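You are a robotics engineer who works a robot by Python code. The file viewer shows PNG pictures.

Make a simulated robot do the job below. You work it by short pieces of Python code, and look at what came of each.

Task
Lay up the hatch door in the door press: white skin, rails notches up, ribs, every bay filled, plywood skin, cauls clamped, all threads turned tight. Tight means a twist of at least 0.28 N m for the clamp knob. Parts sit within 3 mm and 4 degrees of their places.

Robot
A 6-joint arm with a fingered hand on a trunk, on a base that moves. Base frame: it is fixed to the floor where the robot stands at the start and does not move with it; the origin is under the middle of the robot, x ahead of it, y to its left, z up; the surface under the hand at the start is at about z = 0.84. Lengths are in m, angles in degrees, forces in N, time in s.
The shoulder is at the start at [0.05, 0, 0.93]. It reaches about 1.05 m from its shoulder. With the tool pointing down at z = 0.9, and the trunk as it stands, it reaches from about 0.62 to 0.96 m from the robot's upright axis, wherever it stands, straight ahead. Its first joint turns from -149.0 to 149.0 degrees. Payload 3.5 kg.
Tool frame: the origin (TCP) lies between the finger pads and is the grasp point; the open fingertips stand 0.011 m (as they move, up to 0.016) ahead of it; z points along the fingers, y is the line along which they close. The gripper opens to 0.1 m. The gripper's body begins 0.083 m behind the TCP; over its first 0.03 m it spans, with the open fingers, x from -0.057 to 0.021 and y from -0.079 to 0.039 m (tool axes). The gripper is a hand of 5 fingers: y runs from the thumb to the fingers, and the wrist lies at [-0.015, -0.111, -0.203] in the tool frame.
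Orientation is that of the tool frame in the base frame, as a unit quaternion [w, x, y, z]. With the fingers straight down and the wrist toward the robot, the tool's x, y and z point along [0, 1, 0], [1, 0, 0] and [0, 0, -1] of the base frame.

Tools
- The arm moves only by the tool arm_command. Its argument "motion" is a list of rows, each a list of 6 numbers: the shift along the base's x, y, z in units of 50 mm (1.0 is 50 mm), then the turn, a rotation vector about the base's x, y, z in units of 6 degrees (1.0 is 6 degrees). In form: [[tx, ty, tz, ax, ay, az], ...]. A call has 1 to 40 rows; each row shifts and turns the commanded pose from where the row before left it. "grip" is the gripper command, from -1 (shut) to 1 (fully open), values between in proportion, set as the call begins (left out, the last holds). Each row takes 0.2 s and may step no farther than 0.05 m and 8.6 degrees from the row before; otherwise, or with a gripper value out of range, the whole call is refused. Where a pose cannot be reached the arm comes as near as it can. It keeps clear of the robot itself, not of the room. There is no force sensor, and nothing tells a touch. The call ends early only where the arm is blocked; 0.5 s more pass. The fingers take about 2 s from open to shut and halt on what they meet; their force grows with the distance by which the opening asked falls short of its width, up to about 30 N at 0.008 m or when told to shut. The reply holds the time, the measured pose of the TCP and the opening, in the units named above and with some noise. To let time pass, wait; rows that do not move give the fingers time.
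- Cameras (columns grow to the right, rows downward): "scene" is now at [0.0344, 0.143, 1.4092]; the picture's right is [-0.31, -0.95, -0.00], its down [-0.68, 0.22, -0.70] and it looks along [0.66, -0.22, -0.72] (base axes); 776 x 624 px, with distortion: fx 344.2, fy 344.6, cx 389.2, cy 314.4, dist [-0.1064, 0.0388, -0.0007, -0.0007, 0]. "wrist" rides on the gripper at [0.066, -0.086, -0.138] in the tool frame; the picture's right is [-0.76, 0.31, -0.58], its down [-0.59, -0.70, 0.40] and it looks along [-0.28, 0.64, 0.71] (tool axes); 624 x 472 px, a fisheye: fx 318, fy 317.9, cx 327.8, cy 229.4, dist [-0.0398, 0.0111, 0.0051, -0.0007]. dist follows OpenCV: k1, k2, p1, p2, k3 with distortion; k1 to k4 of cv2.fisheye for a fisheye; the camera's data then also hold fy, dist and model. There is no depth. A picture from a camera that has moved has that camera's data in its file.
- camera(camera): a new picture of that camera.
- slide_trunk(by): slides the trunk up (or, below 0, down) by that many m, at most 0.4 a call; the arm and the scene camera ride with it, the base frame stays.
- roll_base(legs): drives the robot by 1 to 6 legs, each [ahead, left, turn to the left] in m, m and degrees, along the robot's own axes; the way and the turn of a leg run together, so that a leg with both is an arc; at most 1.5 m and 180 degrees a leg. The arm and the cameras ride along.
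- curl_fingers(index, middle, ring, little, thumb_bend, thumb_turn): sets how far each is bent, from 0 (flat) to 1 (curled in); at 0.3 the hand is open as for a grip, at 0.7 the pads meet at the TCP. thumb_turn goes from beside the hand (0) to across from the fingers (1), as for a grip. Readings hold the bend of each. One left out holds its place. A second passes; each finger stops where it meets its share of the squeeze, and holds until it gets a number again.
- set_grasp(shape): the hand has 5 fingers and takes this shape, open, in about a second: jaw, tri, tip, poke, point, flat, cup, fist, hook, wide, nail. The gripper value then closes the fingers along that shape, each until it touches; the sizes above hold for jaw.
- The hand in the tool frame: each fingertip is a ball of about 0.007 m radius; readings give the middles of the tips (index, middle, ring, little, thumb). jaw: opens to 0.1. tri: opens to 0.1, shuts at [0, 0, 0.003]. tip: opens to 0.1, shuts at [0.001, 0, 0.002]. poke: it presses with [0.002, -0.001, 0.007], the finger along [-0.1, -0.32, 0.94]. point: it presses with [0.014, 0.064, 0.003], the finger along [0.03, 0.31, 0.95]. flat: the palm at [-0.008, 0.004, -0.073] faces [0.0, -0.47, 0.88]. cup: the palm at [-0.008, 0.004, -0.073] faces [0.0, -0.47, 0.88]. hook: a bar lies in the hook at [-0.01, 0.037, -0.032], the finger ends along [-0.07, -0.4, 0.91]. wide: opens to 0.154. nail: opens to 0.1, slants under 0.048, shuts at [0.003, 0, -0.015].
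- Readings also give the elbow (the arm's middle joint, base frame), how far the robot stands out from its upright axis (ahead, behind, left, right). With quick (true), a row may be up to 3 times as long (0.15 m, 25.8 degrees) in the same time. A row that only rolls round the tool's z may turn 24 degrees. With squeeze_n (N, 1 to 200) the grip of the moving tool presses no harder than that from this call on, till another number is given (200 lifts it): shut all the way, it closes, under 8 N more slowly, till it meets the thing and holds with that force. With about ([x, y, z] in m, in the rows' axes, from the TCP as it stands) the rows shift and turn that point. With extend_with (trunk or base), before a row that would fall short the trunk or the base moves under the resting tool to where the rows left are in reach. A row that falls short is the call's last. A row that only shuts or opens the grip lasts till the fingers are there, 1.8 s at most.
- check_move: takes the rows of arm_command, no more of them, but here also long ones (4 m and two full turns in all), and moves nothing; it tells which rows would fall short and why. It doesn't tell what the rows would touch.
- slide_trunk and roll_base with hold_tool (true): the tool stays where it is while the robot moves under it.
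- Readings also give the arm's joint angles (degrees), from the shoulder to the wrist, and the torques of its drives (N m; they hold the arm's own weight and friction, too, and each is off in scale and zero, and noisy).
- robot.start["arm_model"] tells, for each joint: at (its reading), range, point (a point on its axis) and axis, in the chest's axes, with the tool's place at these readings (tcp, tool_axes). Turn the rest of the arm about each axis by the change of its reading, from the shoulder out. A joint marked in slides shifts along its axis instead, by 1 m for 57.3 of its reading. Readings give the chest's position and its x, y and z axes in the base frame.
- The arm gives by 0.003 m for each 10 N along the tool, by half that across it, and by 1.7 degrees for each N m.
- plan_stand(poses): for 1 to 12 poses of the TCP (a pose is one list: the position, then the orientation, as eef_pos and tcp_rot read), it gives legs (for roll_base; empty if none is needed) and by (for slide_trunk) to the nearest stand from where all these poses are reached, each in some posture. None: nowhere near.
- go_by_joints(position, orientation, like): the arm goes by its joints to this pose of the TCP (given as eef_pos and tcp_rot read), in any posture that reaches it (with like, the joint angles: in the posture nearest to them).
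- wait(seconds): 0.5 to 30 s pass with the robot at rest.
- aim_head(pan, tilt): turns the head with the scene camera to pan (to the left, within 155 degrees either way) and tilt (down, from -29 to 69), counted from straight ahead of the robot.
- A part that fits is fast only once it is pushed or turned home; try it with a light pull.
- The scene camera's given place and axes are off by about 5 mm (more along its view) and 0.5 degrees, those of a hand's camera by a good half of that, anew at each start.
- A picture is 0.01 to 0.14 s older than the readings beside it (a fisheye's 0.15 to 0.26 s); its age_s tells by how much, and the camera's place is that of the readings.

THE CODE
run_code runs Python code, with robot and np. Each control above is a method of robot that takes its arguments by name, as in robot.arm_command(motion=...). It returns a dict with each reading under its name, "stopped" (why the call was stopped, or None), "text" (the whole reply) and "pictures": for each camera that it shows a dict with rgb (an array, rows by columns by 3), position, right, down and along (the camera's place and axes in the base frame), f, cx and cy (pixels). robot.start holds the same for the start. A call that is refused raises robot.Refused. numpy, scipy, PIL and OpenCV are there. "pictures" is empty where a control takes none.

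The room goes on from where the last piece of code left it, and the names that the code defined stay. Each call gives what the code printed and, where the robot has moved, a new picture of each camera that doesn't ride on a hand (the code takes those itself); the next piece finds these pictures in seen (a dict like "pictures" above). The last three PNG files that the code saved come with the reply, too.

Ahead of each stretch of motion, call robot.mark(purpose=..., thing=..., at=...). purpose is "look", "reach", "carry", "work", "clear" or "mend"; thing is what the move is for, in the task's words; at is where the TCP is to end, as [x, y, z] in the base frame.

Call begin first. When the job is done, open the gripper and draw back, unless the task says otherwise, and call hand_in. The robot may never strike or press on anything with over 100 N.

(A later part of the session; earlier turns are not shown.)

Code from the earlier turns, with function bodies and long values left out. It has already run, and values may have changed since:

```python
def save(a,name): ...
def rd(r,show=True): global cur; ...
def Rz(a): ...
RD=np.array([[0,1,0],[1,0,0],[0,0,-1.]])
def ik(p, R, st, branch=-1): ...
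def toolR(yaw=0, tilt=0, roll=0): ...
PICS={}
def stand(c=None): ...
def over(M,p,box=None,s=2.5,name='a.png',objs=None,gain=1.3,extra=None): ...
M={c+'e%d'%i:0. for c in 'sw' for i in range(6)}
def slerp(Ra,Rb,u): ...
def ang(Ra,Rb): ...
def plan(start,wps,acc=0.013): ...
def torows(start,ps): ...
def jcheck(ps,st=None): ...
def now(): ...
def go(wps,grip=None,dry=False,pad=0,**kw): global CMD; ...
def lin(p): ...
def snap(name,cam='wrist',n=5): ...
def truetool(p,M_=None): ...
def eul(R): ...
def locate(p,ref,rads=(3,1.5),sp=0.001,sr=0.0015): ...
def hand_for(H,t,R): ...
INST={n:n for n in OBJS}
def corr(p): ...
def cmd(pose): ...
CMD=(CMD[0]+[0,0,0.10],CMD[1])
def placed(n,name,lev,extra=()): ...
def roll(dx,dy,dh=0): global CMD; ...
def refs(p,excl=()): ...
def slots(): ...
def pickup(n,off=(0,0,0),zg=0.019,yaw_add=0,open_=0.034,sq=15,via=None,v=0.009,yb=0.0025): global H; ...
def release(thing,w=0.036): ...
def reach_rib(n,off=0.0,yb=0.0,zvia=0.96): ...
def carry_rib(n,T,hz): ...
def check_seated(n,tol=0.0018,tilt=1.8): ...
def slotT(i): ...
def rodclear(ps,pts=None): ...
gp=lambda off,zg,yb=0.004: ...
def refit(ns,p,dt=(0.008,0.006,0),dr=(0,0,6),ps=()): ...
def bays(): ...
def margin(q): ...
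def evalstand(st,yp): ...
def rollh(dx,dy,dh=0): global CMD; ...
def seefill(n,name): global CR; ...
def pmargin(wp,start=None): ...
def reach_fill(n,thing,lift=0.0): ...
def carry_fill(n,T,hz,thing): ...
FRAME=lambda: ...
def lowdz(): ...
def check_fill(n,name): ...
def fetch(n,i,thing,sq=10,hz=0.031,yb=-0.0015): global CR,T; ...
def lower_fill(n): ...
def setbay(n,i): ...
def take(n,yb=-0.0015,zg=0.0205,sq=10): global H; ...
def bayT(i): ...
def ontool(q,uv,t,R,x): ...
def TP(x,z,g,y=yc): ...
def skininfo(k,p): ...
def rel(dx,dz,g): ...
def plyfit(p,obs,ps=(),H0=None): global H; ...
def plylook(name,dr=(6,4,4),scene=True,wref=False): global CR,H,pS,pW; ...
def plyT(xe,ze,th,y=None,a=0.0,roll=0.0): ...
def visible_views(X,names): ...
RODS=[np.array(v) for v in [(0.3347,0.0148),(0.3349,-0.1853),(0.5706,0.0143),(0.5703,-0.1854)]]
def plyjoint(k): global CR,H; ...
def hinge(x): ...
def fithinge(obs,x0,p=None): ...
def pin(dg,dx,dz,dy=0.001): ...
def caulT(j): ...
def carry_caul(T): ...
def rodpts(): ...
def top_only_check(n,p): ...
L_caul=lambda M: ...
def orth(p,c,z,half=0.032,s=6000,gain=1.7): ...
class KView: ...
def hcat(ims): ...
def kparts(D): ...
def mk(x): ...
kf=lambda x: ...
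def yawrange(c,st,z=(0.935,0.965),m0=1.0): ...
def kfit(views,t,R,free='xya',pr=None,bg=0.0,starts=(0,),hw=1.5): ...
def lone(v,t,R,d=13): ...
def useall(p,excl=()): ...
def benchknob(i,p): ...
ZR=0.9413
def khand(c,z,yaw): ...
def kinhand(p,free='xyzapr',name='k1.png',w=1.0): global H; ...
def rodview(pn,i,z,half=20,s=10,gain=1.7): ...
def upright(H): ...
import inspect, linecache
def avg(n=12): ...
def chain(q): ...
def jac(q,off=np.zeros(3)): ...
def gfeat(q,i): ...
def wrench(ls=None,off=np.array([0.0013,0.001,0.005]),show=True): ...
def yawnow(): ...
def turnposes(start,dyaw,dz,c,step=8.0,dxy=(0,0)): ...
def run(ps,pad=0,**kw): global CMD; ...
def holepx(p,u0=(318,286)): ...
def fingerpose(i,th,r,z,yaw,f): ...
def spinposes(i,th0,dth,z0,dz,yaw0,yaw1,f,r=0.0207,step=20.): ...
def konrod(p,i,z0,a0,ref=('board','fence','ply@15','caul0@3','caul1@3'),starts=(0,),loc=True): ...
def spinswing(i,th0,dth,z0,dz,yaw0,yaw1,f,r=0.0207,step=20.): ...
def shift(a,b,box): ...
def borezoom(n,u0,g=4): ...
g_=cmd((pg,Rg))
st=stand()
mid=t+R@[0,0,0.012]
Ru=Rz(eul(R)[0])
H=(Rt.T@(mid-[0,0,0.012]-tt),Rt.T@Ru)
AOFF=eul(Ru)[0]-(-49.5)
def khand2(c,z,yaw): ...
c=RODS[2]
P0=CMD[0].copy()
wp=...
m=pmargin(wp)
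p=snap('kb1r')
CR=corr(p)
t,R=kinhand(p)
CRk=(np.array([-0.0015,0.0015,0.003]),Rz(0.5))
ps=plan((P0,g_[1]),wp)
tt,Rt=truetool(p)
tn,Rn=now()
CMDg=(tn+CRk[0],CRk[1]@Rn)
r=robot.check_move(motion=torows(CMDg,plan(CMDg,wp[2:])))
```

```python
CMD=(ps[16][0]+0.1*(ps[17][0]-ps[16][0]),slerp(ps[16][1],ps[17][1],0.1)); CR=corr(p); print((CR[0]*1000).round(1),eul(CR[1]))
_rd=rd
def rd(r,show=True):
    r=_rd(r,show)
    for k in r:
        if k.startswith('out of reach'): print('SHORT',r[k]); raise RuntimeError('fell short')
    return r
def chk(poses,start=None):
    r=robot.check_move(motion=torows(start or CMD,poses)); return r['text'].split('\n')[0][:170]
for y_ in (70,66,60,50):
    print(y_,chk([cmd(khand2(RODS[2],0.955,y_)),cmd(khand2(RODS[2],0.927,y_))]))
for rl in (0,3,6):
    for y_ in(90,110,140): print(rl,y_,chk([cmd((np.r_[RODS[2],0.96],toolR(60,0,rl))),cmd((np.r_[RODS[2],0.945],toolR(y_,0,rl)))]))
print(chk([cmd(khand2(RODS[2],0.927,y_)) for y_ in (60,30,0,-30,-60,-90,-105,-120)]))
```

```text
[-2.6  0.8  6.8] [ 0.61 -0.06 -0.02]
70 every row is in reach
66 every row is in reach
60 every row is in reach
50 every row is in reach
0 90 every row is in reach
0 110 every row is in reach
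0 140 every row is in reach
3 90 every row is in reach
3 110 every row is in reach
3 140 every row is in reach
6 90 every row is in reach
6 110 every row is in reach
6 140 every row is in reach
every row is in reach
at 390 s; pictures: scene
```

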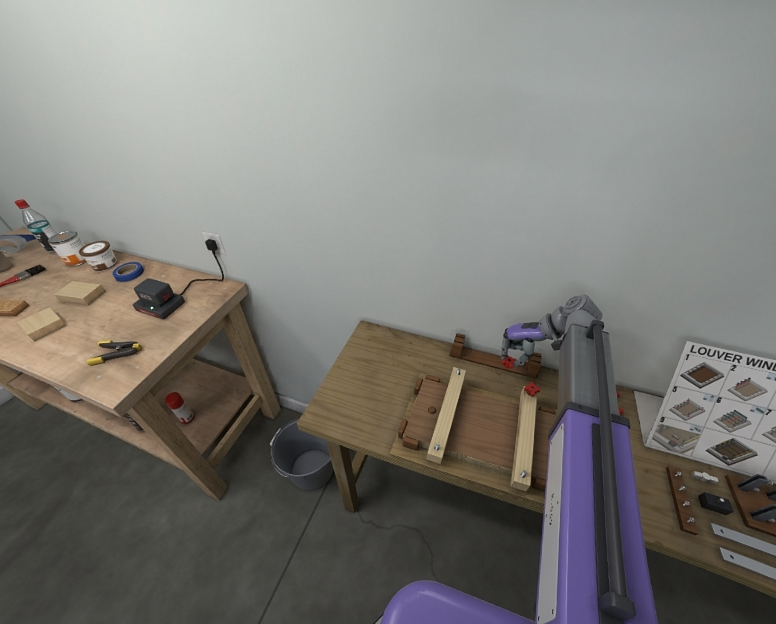

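```python
tt,Rt=truetool(p); mid=t+R@[0,0,0.012]; Ru=Rz(eul(R)[0]); H=(Rt.T@(mid-[0,0,0.012]-tt),Rt.T@Ru); AOFF=eul(Ru)[0]-eul(Rt@RD.T)[0]; print(H[0],AOFF)
CR=(np.array([-0.002,0.001,0.0035]),CR[1]); c=RODS[2]
for Y2 in(84,80,76,72):
    wp=[cmd(khand2((0.575,0.004),0.960,Y2))+(0.04,0.012),cmd(khand2(c,ZR+0.008,Y2))+(0.02,)]
    tx=chk(plan(CMD,wp)); print(Y2,tx)
    if tx.startswith('every') and chk([cmd(khand2(c,ZR+0.008,Y2)),cmd(khand2(c,ZR+0.008,Y2+3))]).startswith('every'): break
robot.mark(purpose="carry",thing="clamp knob",at=[float(c[0]),float(c[1]),0.946])
go(wp,pad=3); wrench()
p=snap('kb1r2'); locate(p,useall(p),sp=0.001,sr=0.002); c_=corr(p); print((c_[0]*1000).round(1),eul(c_[1]))
H1=H; t,R=kinhand(p); over(M,p,None,1.6,'a.png',[INST['caul0'],INST['caul1'],INST['ply']],extra=rodpts())
save(hcat([rodview('kb1r',2,0.928,22,9),rodview('kb1r2',2,0.925,22,9),rodview('kk2',2,0.928,22,9),rodview('kk8',2,0.928,22,9)]),'b.png')
```

```text
[ 0.0003 -0.0002  0.0178] 45.17
84 would fall short: row 1, 2, 3, 4 (row 1: the arm would meet the robot's body; short by 0.006 m and 1.0 degrees; another posture of the arm reaches the last pose; with ext
80 every row is in reach
t 393.0 rows 9 tcp [0.5738 0.0151 0.967 ] err mm [ 1.9  0.3 -3.4] deg [ 0.03 -0.2  -0.35] eef-cam [ 0.8 -0.3  1. ] w 0.0176 
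   q [-8.7, 86.3, 0.0, 10.3, 38.2, -83.5, -71.9] tq [-0.77, 14.95, -1.08, -3.39, 0.76, 0.14, -0.12] bend [0.63, 1.0, 1.0, 1.0, 0.61, 1.0]
   F [-0.   0.6 -1.3] Mz -0.04 +-0.08
kb1r2 off mm [-1.2 -1.2 -2.1  4.4 -0.9 -1.3]
[-0.9  0.3  5.1] [ 0.42  0.25 -0.28]
knob foot [0.5691 0.0149 0.9474] axis [0.02  0.027 0.999] bearing 124.6 cost 69 H [ 0.0006 -0.0004  0.0182] [43.9  7.6 -4.8]
at 393 s; pictures: scene, k1.png, a.png, b.png
```

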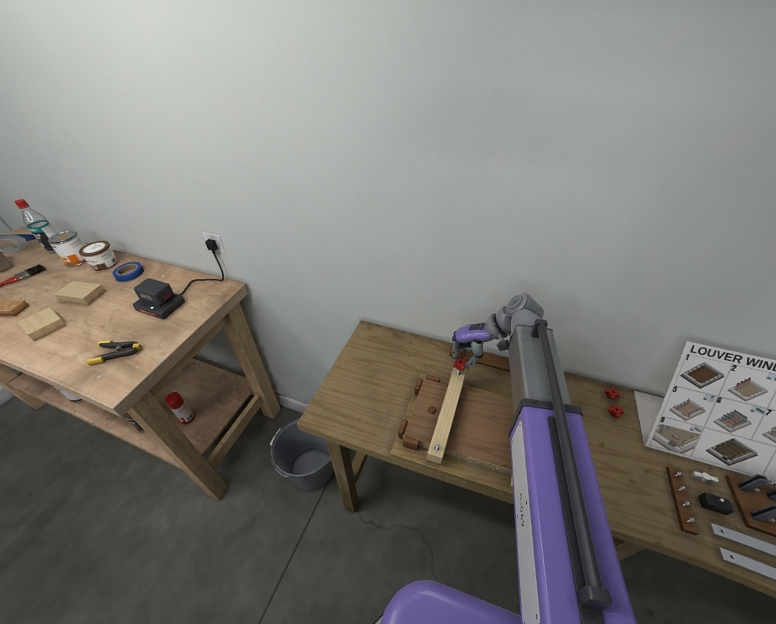

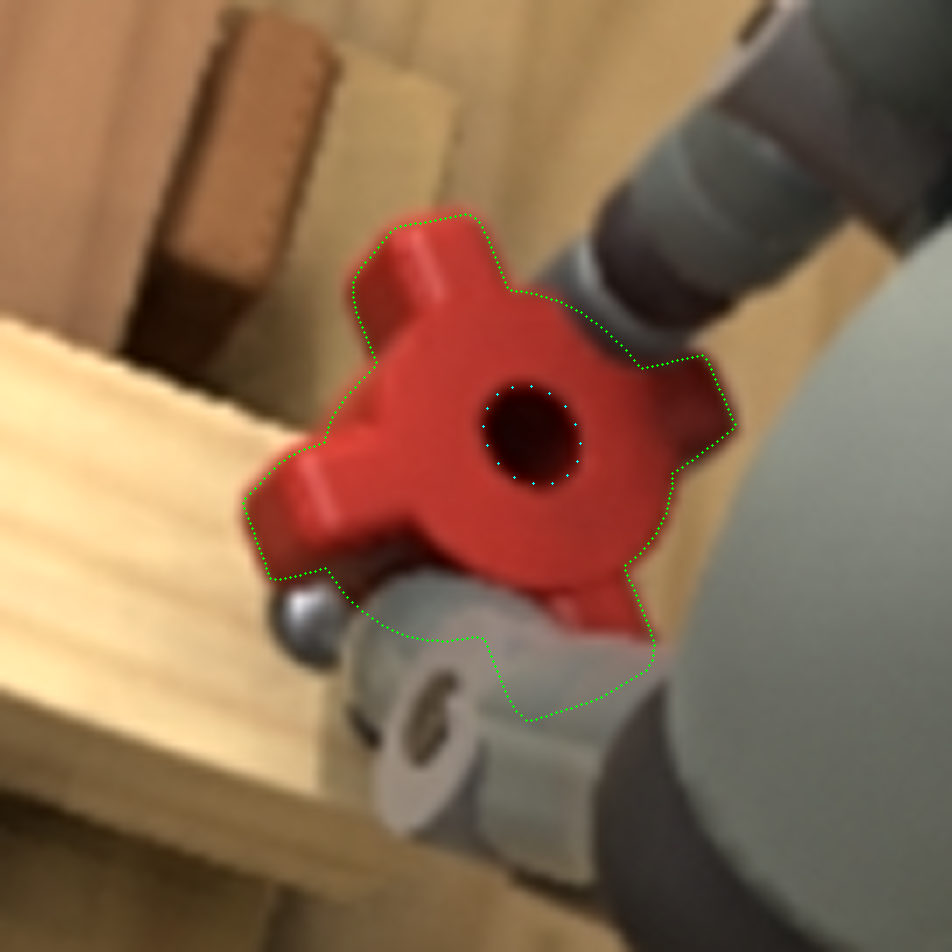

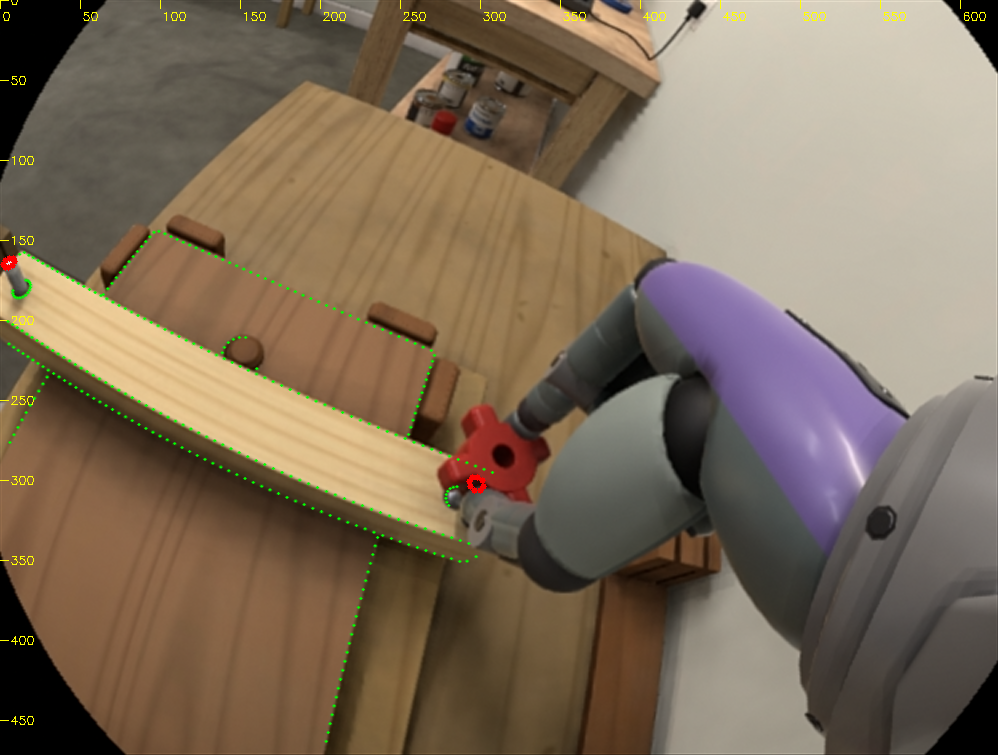

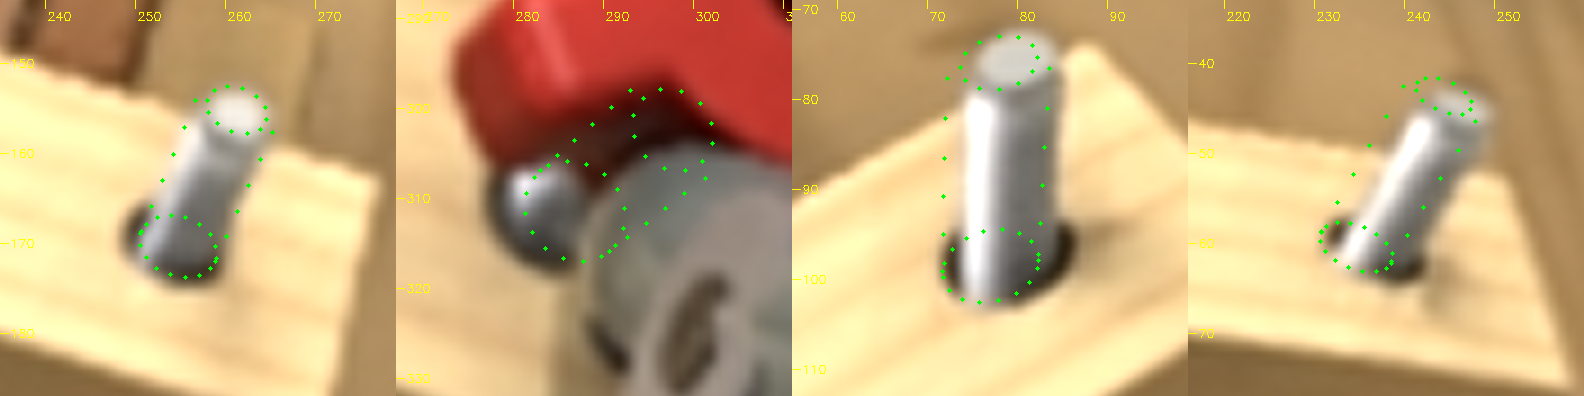

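```python
d=np.r_[RODS[2]-(t+R@[0,0,0.004])[:2],0]; print(d); zf=t[2]; P1=CMD[0]+d
go([(P1+[0,0,ZR+0.002-zf],CMD[1],0.004,0.001),(P1+[0,0,ZR-0.005-zf],CMD[1],0.003)],pad=1); w=wrench(); print(cur['fingertips'][0],cur['fingertips'][4])
if abs(w[2])<2.5:
    go([(P1+[0,0,0.9285-zf],CMD[1],0.004)],pad=2); w=wrench()
p=snap('kb1r3'); locate(p,useall(p),sp=0.001,sr=0.002); c_=corr(p); print((c_[0]*1000).round(1),eul(c_[1])); t,R=kinhand(p)
```

```text
[ 0.0014 -0.0007  0.    ]
t 394.1 rows 5 tcp [0.5748 0.0129 0.9579] err mm [ 1.6 -1.2 -1.3] deg [ 0.18 -0.14 -0.36] eef-cam [ 0.7 -0.4 -1.1] w 0.0176 
   q [-8.6, 85.5, 0.0, 10.4, 38.4, -82.9, -72.6] tq [-2.32, 10.78, -1.06, -3.5, 0.16, 0.1, -0.11] bend [0.63, 1.0, 1.0, 1.0, 0.61, 1.0]
   F [ 0.7 -1.2  5.4] Mz -0.01 +-0.08
[0.0014, 0.0158, 0.0028] [0.0014, -0.0188, 0.0026]
kb1r3 off mm [-0.9 -0.5 -1.3  3.  -1.  -0.8]
[-0.9  1.3  2.3] [ 0.4   0.2  -0.35]
knob foot [0.5702 0.0133 0.9397] axis [0.032 0.025 0.999] bearing 124.5 cost 67 H [ 0.001  -0.0003  0.0176] [43.8  7.2 -4.3]
at 394 s; pictures: scene, k1.png
```

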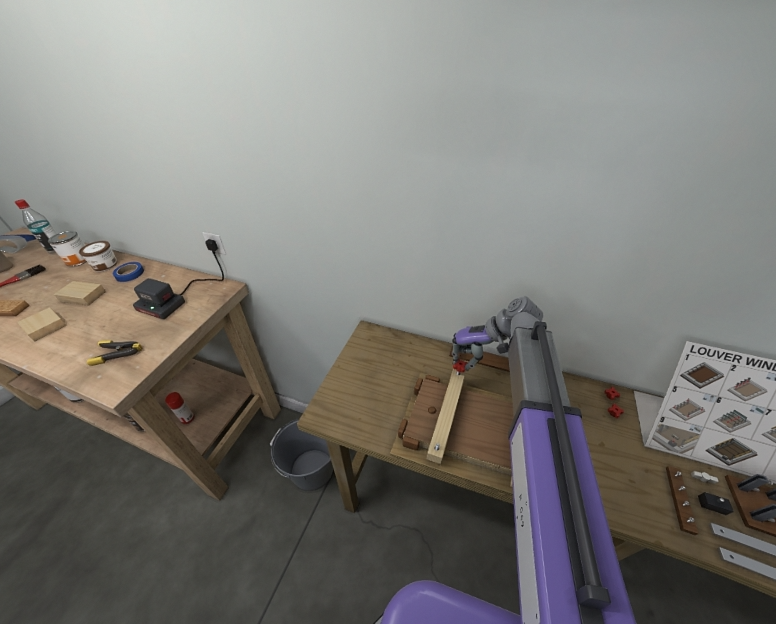

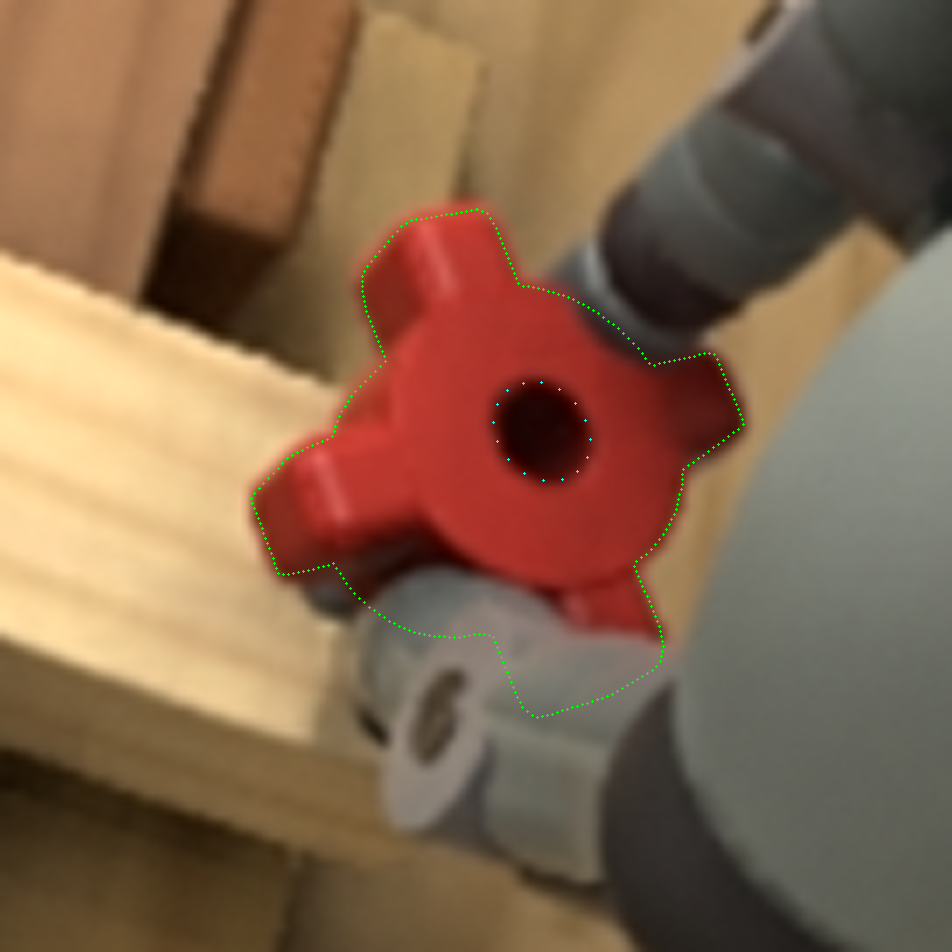

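```python
s=snap('kb1r3s','scene',16); locate(s,[o for o in useall(s) if o in('board','fence','peg','ply@15','caul0@3','caul1@3')],sp=0.002,sr=0.003)
s0=PICS['kb1s']; locate(s0,[o for o in useall(s0) if o in('board','fence','peg','ply@15','caul0@3','caul1@3')],sp=0.002,sr=0.003)
vs=lone(KView(s,t+[0,0,0.011],S=8),t,R,7); vw=lone(KView(p,t+[0,0,0.011]),t,R,17)
t2,R2,c2=kfit([vs],t,R,'xy',hw=0.5); print('scene only',t2.round(4),c2)
t3=np.r_[RODS[3],0.921]; v3=lone(KView(s,t3+[0,0,0.011],S=8),t3,Rz(2),7); t4,R4,c4=kfit([v3],t3,Rz(2),'xya',hw=0.5); print('knob0 in scene',t4.round(4),eul(R4))
t5,R5,c5=kfit([vw],t,Rz(eul(R)[0]),'xyza'); print('wrist upright',t5.round(4),c5)
save(hcat([vs.show(t2,R2,z=12,gain=1.2),v3.show(t4,R4,z=12,gain=1.2),rodview('kb1s',2,0.93,12,18,1.2),rodview('kb1r3s',2,0.93,12,18,1.2)]),'a.png')
save(hcat([rodview('kb1r2',2,0.921,14,20,1.5),rodview('kb1r3',2,0.921,14,20,1.5)]),'b.png')
```

```text
kb1r3s off mm [ 1.9  1.1 -2.1 -1.1 -1.2  0.2]
kb1s off mm [ 2.1  1.5 -3.7 -1.3 -1.7 -0.2]
scene only [0.5742 0.013  0.9397] 6.389985084533691
knob0 in scene [ 0.5727 -0.1828  0.921 ] [-1.05  0.    0.  ]
wrist upright [0.571  0.0142 0.939 ] 62.772239685058594
at 394 s; pictures: a.png, b.png
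```

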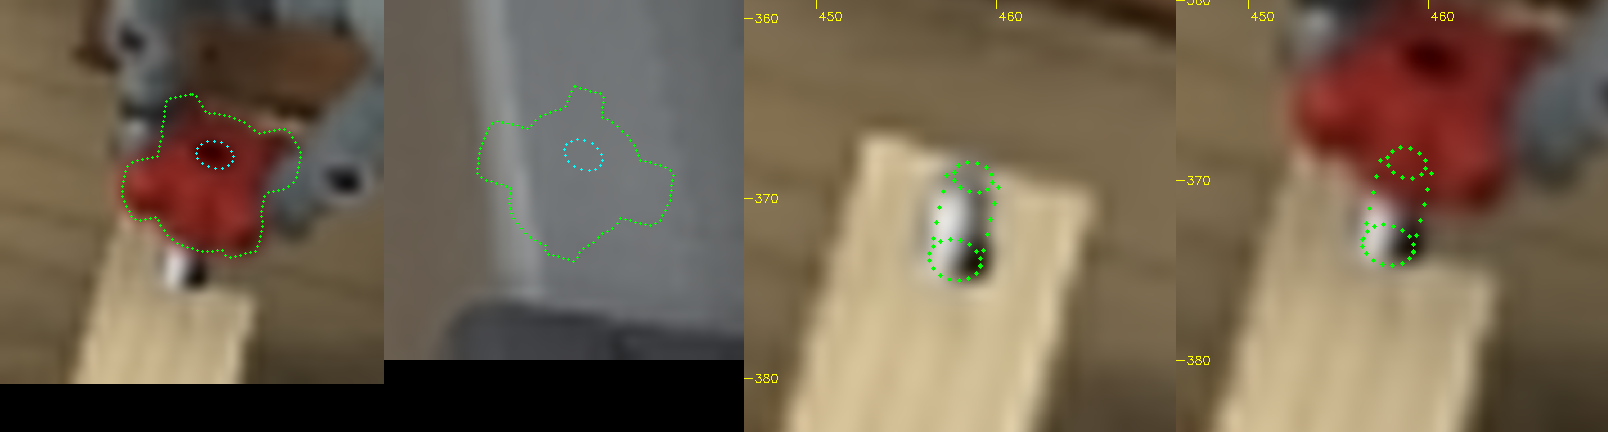

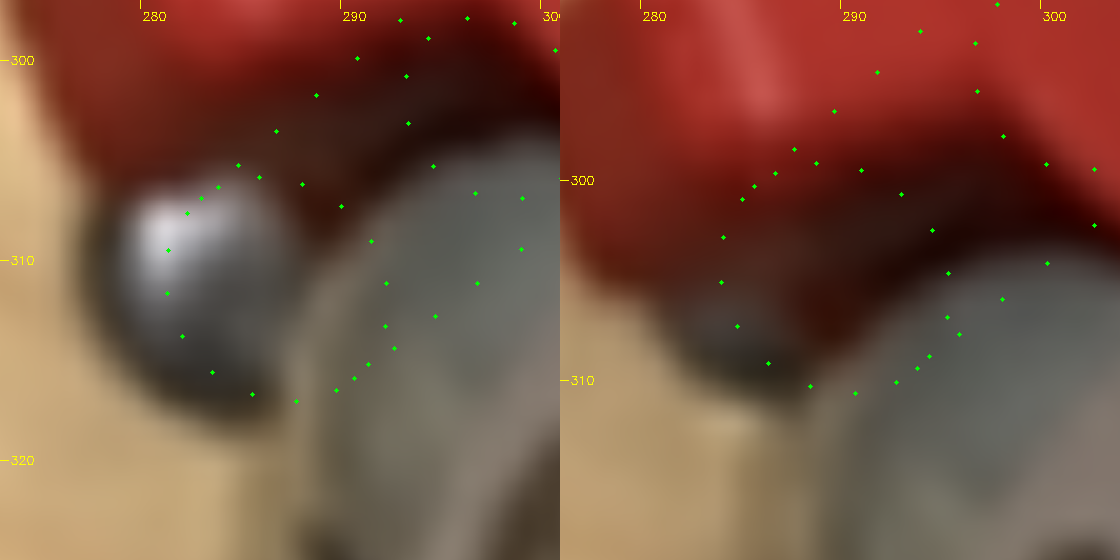

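```python
P1=CMD[0].copy()
go([(P1+[-0.0021,0.0004,0.0],CMD[1],0.001)],pad=2); w=wrench(); print(cur['fingertips'][0],cur['fingertips'][4])
if abs(w[2])<2.2:
    go([(CMD[0]+[0.0002,0,-0.0095],CMD[1],0.004)],pad=2); w=wrench()
p=snap('kb1r4'); locate(p,useall(p),sp=0.001,sr=0.002); c_=corr(p); print((c_[0]*1000).round(1),eul(c_[1])); t,R=kinhand(p)
```

```text
t 395.2 rows 5 tcp [0.574  0.0117 0.9587] err mm [ 2.8 -2.8 -0.5] deg [ 0.09 -0.21 -0.31] eef-cam [0.1 0.7 0.9] w 0.0176 
   q [-8.6, 85.5, 0.0, 10.2, 38.4, -82.9, -72.6] tq [-1.13, 10.69, -0.48, -5.96, -0.05, -0.21, -0.18] bend [0.63, 1.0, 1.0, 1.0, 0.61, 1.0]
   F [2.1 1.  4.6] Mz -0.05 +-0.08
[0.0014, 0.0158, 0.0028] [0.0014, -0.0188, 0.0026]
kb1r4 off mm [ 0.   0.4 -0.9  3.  -0.9 -0.8]
[-3.   2.   1.2] [ 0.36  0.26 -0.27]
knob foot [0.5705 0.0127 0.9413] axis [0.012 0.036 0.999] bearing 124.5 cost 76 H [ 0.0008 -0.0006  0.0171] [43.7  8.3 -4.9]
at 395 s; pictures: scene, k1.png
```

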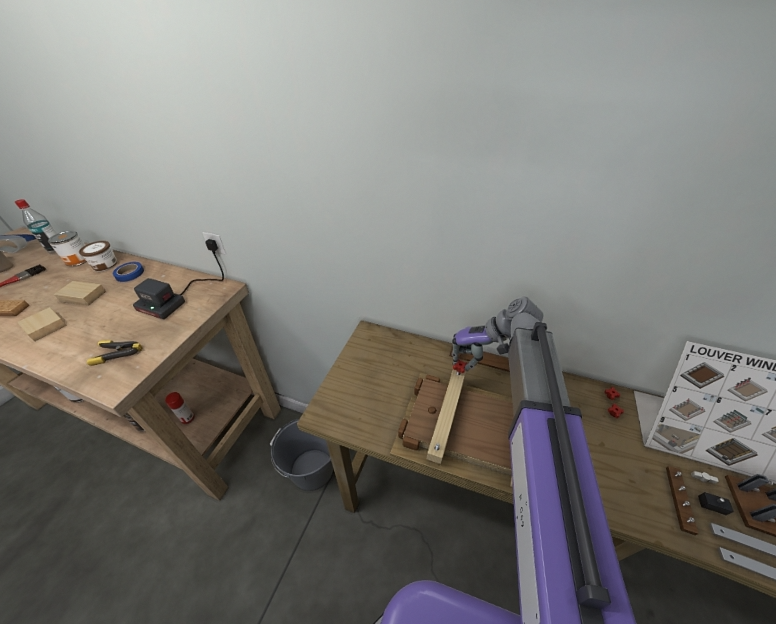

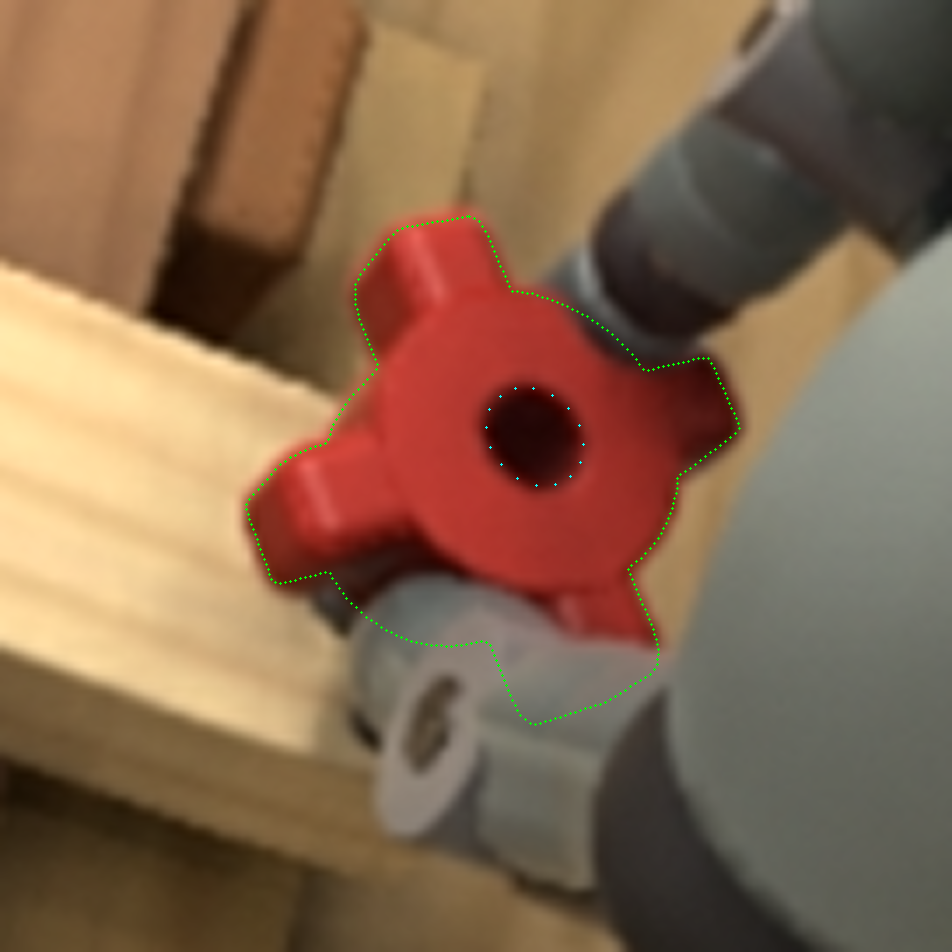

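```python
SREF=('board','fence','peg','ply@15','caul0@3','caul1@3')
s=snap('kb1r4s','scene',24); locate(s,[o for o in useall(s) if o in SREF],sp=0.002,sr=0.003)
t3=np.r_[RODS[3],0.921]; v3=lone(KView(s0,t3+[0,0,0.011],S=8),t3,Rz(2),7); t4,R4,c4=kfit([v3],t3,Rz(2),'xya',hw=0.5); print('knob0 in scene, off mm',((t4-t3)*1000).round(1),eul(R4))
tz=np.r_[t[:2],ZR]; Ru=Rz(eul(R)[0])
vs=lone(KView(s,tz+[0,0,0.011],S=8),tz,R,7); vw=lone(KView(p,tz+[0,0,0.011]),tz,R,17)
for nm,RR in(('tilted',R),('upright',Ru)):
    t2,R2,c2=kfit([vs],tz,RR,'xy',hw=0.5); t5,R5,c5=kfit([vw],tz,RR,'xya'); print(nm,'scene',((t2[:2]-RODS[2])*1000).round(1),round(c2,1),'wrist',((t5[:2]-RODS[2])*1000).round(1),round(c5))
save(hcat([vs.show(t2,R2,z=12,gain=1.2),v3.show(t4,R4,z=12,gain=1.2),rodview('kb1r4s',2,0.93,12,18,1.2)]),'a.png')
over(M,p,(200,230,330,350),9,'b.png',[INST['caul1'],INST['ply'],'fence'],extra=rodpts())
over(M,PICS['kb1r2'],(200,230,330,350),9,'c.png',[INST['caul1'],INST['ply'],'fence'],extra=rodpts())
```

```text
kb1r4s off mm [ 2.   1.1 -2.3 -1.1 -1.1  0.2]
knob0 in scene, off mm [4.1 0.  0. ] [10.71  0.    0.  ]
tilted scene [ 0.1 -1.1] 7.0 wrist [-0.1 -1.5] 68
upright scene [ 0.4 -0.5] 7.0 wrist [ 0.1 -0.9] 70
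at 395 s; pictures: a.png, b.png, c.png
```

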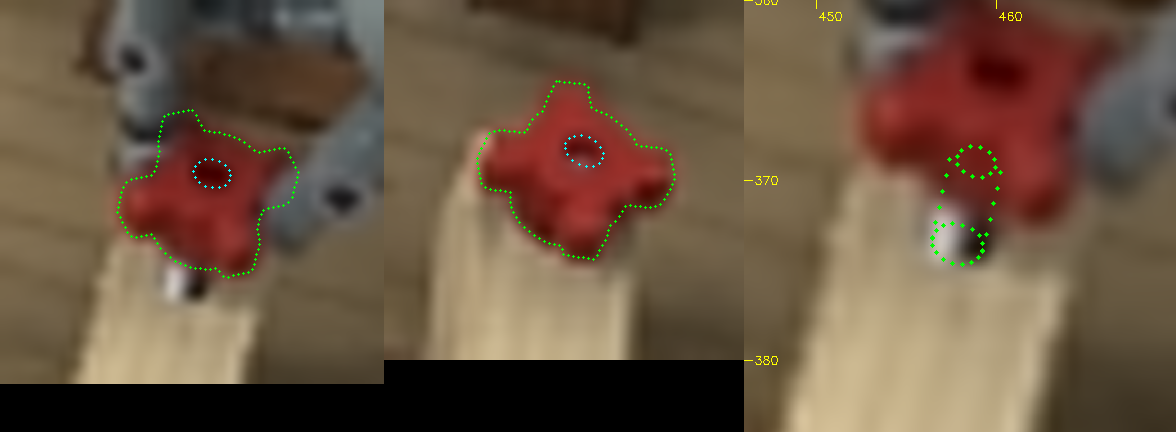

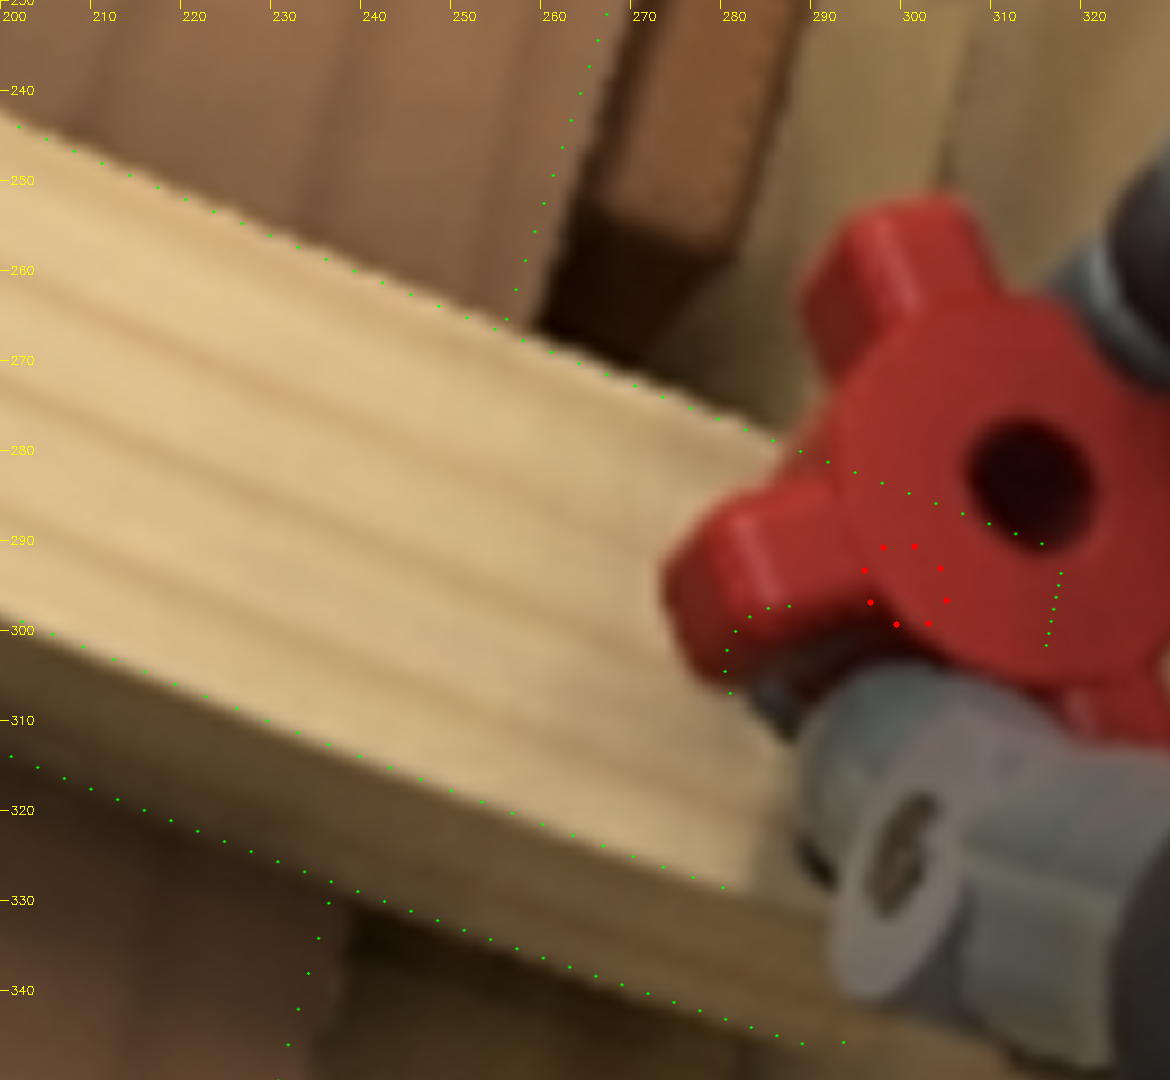

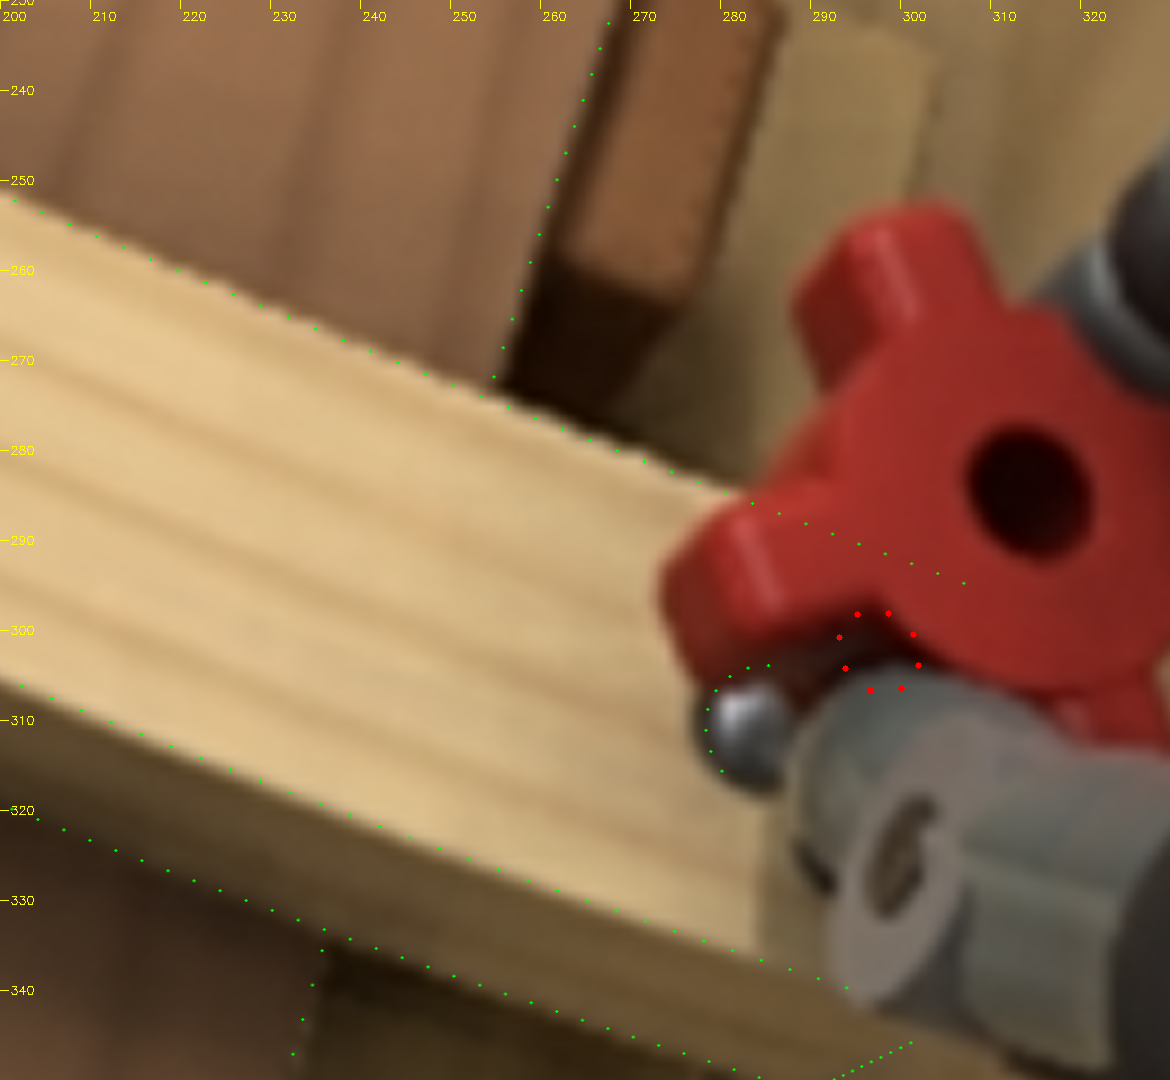

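```python
P1=CMD[0].copy()
go([(P1+[0.0004,0.0021,0.0002],CMD[1],0.0008)],pad=2); w=wrench(); print(cur['fingertips'][0],cur['fingertips'][4])
if abs(w[2])<2.2:
    go([(CMD[0]+[0,-0.0002,-0.0095],CMD[1],0.004)],pad=2); w=wrench()
p=snap('kb1r5'); locate(p,useall(p),rads=(4,2.5,1.5),sp=0.0015,sr=0.002); c_=corr(p); print((c_[0]*1000).round(1),eul(c_[1])); t,R=kinhand(p)
```

```text
t 396.3 rows 5 tcp [0.5724 0.0136 0.9582] err mm [ 0.9 -3.  -1.3] deg [-0.04 -0.17 -0.3 ] eef-cam [ 0.5 -0.2 -0.2] w 0.0175 
   q [-8.7, 85.5, 0.0, 10.3, 38.3, -82.8, -72.5] tq [-1.96, 10.94, -1.08, -3.59, 0.33, 0.21, -0.13] bend [0.63, 1.0, 1.0, 1.0, 0.61, 1.0]
   F [ 0.4 -1.1  4.9] Mz 0.00 +-0.08
[0.0014, 0.0158, 0.0028] [0.0014, -0.0188, 0.0026]
kb1r5 off mm [-0.7 -0.7 -2.   6.5 -1.7 -2.1]
[-0.6  2.8  2.7] [ 0.42  0.27 -0.33]
knob foot [0.5685 0.014  0.9398] axis [0.007 0.028 1.   ] bearing 124.7 cost 74 H [ 0.0008 -0.0005  0.0173] [43.9  8.2 -5.3]
at 396 s; pictures: scene, k1.png
```

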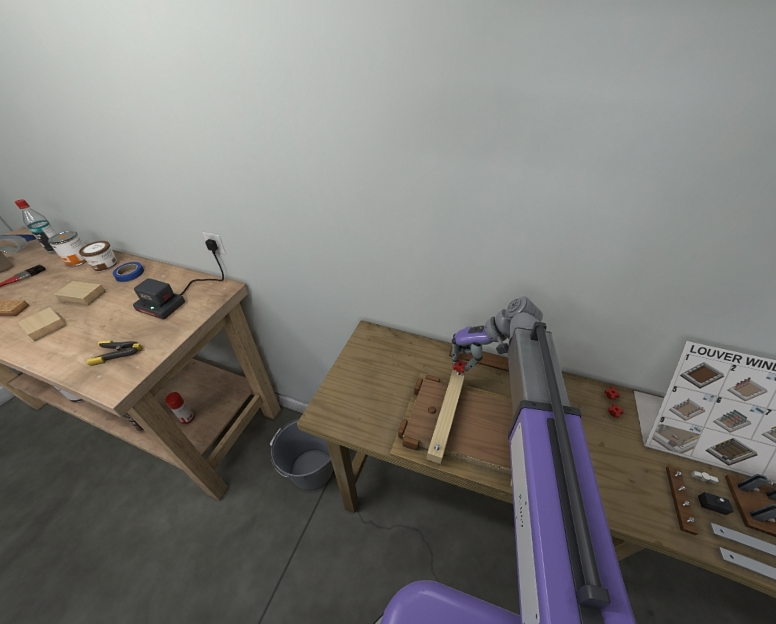

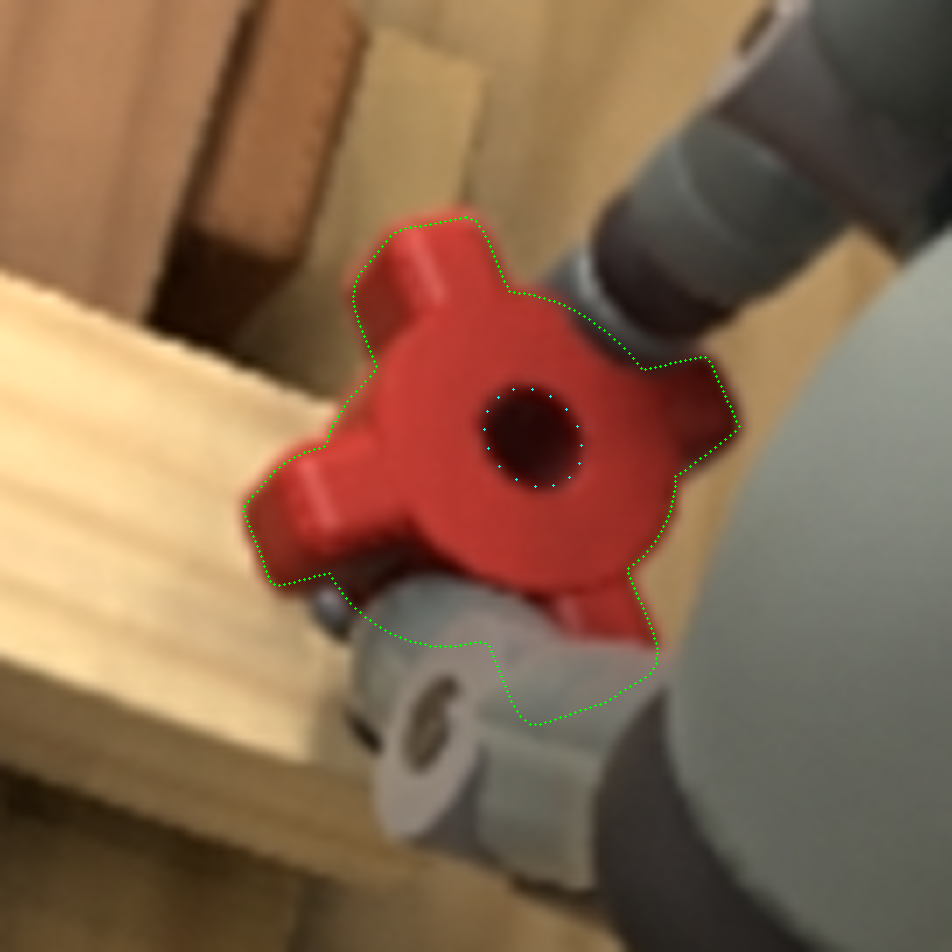

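```python
P1=CMD[0].copy()
go([(P1+[0.0024,-0.0003,0.0],CMD[1],0.0008)],pad=2); w=wrench(); print(cur['fingertips'][0],cur['fingertips'][4])
if abs(w[2])<2.2:
    go([(CMD[0]+[-0.0002,0,-0.0095],CMD[1],0.004)],pad=2); w=wrench()
p=snap('kb1r6'); locate(p,useall(p),rads=(4,2.5,1.5),sp=0.0015,sr=0.002); c_=corr(p); print((c_[0]*1000).round(1),eul(c_[1])); t,R=kinhand(p)
```

```text
t 397.4 rows 5 tcp [0.5763 0.0148 0.9571] err mm [ 2.3 -1.5 -2.3] deg [-0.07 -0.14 -0.29] eef-cam [0.8 0.8 0. ] w 0.0175 
   q [-8.7, 85.4, 0.0, 10.4, 38.3, -82.8, -72.5] tq [-1.27, 13.98, -1.01, -3.91, 0.77, 0.17, -0.03] bend [0.63, 1.0, 1.0, 1.0, 0.61, 1.0]
   F [ 0.2 -0.3  0.2] Mz 0.06 +-0.08
[0.0014, 0.0158, 0.0028] [0.0014, -0.0188, 0.0026]
t 398.7 rows 5 tcp [0.5752 0.0139 0.9492] err mm [ 1.4 -2.4 -0.7] deg [-0.03 -0.15 -0.24] eef-cam [-0.3  0.  -2.2] w 0.0172 
   q [-8.7, 84.6, 0.0, 10.5, 38.4, -82.1, -73.0] tq [-0.88, 14.5, -0.86, -3.46, 0.7, 0.5, -0.14] bend [0.63, 1.0, 1.0, 1.0, 0.61, 1.0]
   F [-1.2 -0.   0. ] Mz 0.01 +-0.08
kb1r6 off mm [-1.1  0.1 -4.2  5.9 -1.1 -2.9]
[-0.7  1.6  4.4] [ 0.4   0.21 -0.3 ]
knob foot [0.5704 0.0153 0.9284] axis [0.022 0.013 1.   ] bearing 124.2 cost 76 H [ 0.0011 -0.0002  0.0176] [43.6  6.9 -5.2]
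at 399 s; pictures: scene, k1.png
```

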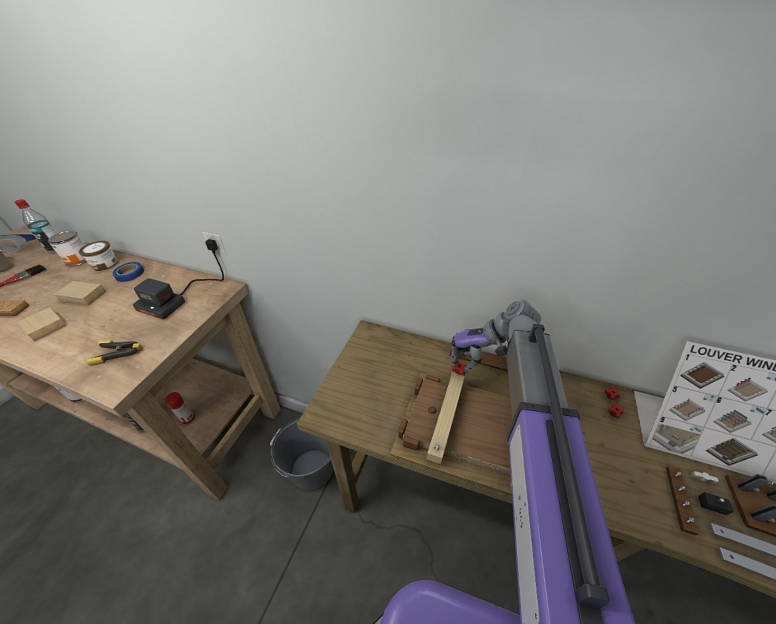

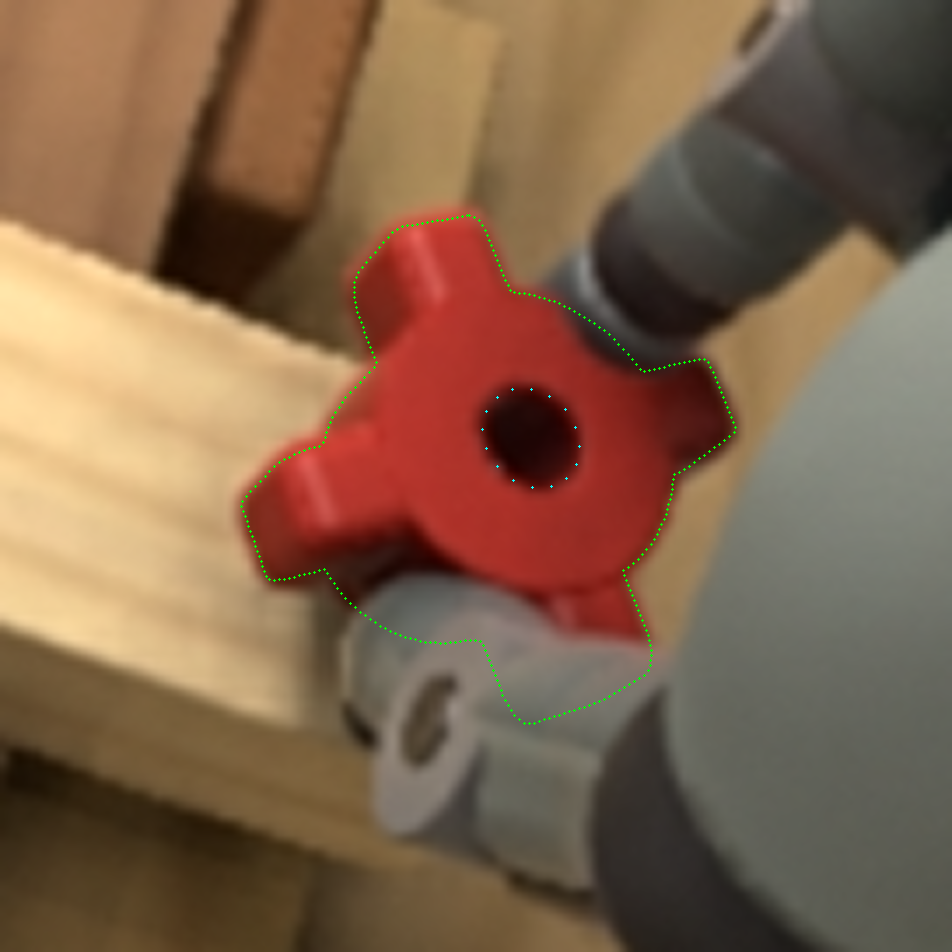

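```python
print(CMD[0])
go([(np.r_[CMD[0][:2]+[-0.0002,0],0.9458],CMD[1],0.003)],pad=1); w=wrench()
for k in range(3):
    if w[2]>2: break
    go([(CMD[0]+[0,0,-0.0013],CMD[1],0.002)],pad=1); w=wrench()
print(CMD[0])
```

```text
[0.5738 0.0163 0.9499]
t 399.4 rows 3 tcp [0.5751 0.0146 0.9452] err mm [ 1.5 -1.7 -0.6] deg [-0.   -0.19 -0.37] eef-cam [ 0.3  0.2 -0.8] w 0.0169 
   q [-8.7, 84.4, 0.0, 10.4, 38.4, -81.9, -73.2] tq [-0.8, 12.4, -1.08, -3.09, 0.07, 0.65, -0.29] bend [0.64, 1.0, 1.0, 1.0, 0.61, 1.0]
   F [-1.6  0.4  3.7] Mz -0.07 +-0.08
[0.5736 0.0163 0.9458]
at 399 s; pictures: scene
```

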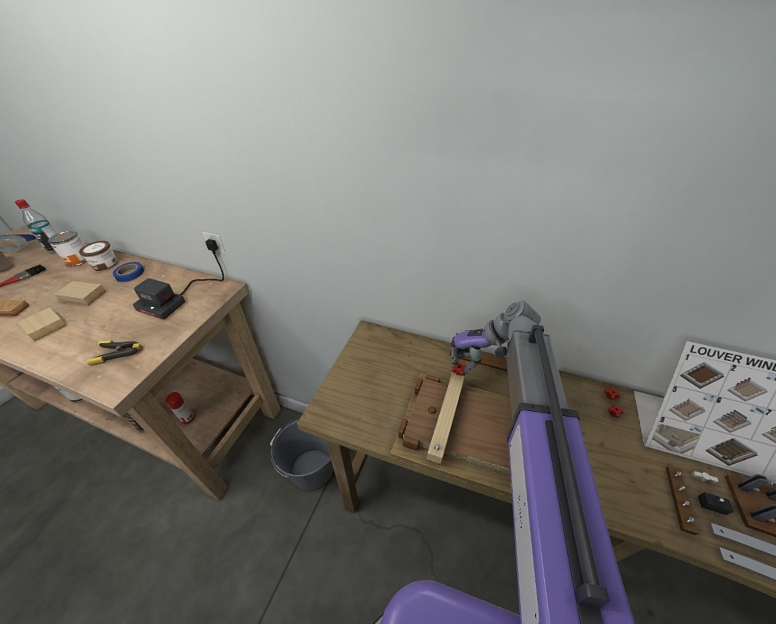

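```python
KC1=np.array([0.004,-0.0007,0.003]); y0=yawnow(); O2=(CMD[0]+CMD[1]@KC1)[:2]+[-0.0005,0.0001]; print(y0,O2)
ps=turnposes(CMD,-199,-0.0007,KC1,step=8.2,dxy=(-0.0005,0.0001)); print(len(ps),min(margin(q) for q in jcheck(ps)[0]),chk(ps))
robot.mark(purpose="work",thing="clamp knob",at=[float(x) for x in ps[-1][0]])
w=run(ps)
d=np.r_[w[:2]*0.0003,w[2]*0.00039+0.002]
w=run([(CMD[0]+d*u,CMD[1]) for u in(0.5,1)],pad=1); print(CMD[0])
```

```text
80.61 [0.5686 0.0164]
26 3.8999422126371144 every row is in reach
t 405.1 rows 26 tcp [0.5674 0.0176 0.9438] err mm [ 3.1 -0.4 -1.3] deg [ 0.14  0.05 -0.54] eef-cam [-0.8 -1.8 -0.3] w 0.0159 
   q [-28.6, 84.7, 0.0, 13.4, -27.9, -111.0, 146.7] tq [-2.0, 13.13, -0.97, -4.22, 0.01, -0.49, -0.21] bend [0.64, 1.0, 1.0, 1.0, 0.62, 1.0]
   tips [0.0016, 0.0143, 0.0029] [0.0004, -0.0178, 0.0023] yaw -118.39
   F [ 1.3 -1.7  3.4] Mz 0.07 +-0.09
t 406.1 rows 3 tcp [0.5665 0.0175 0.9442] err mm [ 1.8  0.1 -4.2] deg [ 0.3   0.14 -0.5 ] eef-cam [ 1.9 -1.2 -0.6] w 0.0219 
   q [-28.5, 84.8, 0.0, 13.4, -27.8, -111.2, 146.6] tq [-0.49, 17.01, -0.82, -4.18, -1.43, -0.99, 0.0] bend [0.65, 1.0, 1.0, 1.0, 0.62, 1.0]
   tips [0.0016, 0.0143, 0.0029] [0.0004, -0.0178, 0.0023] yaw -118.39
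   F [ 0.   0.8 -3.3] Mz 0.07 +-0.09
[0.5647 0.0174 0.9484]
at 406 s; pictures: scene
```

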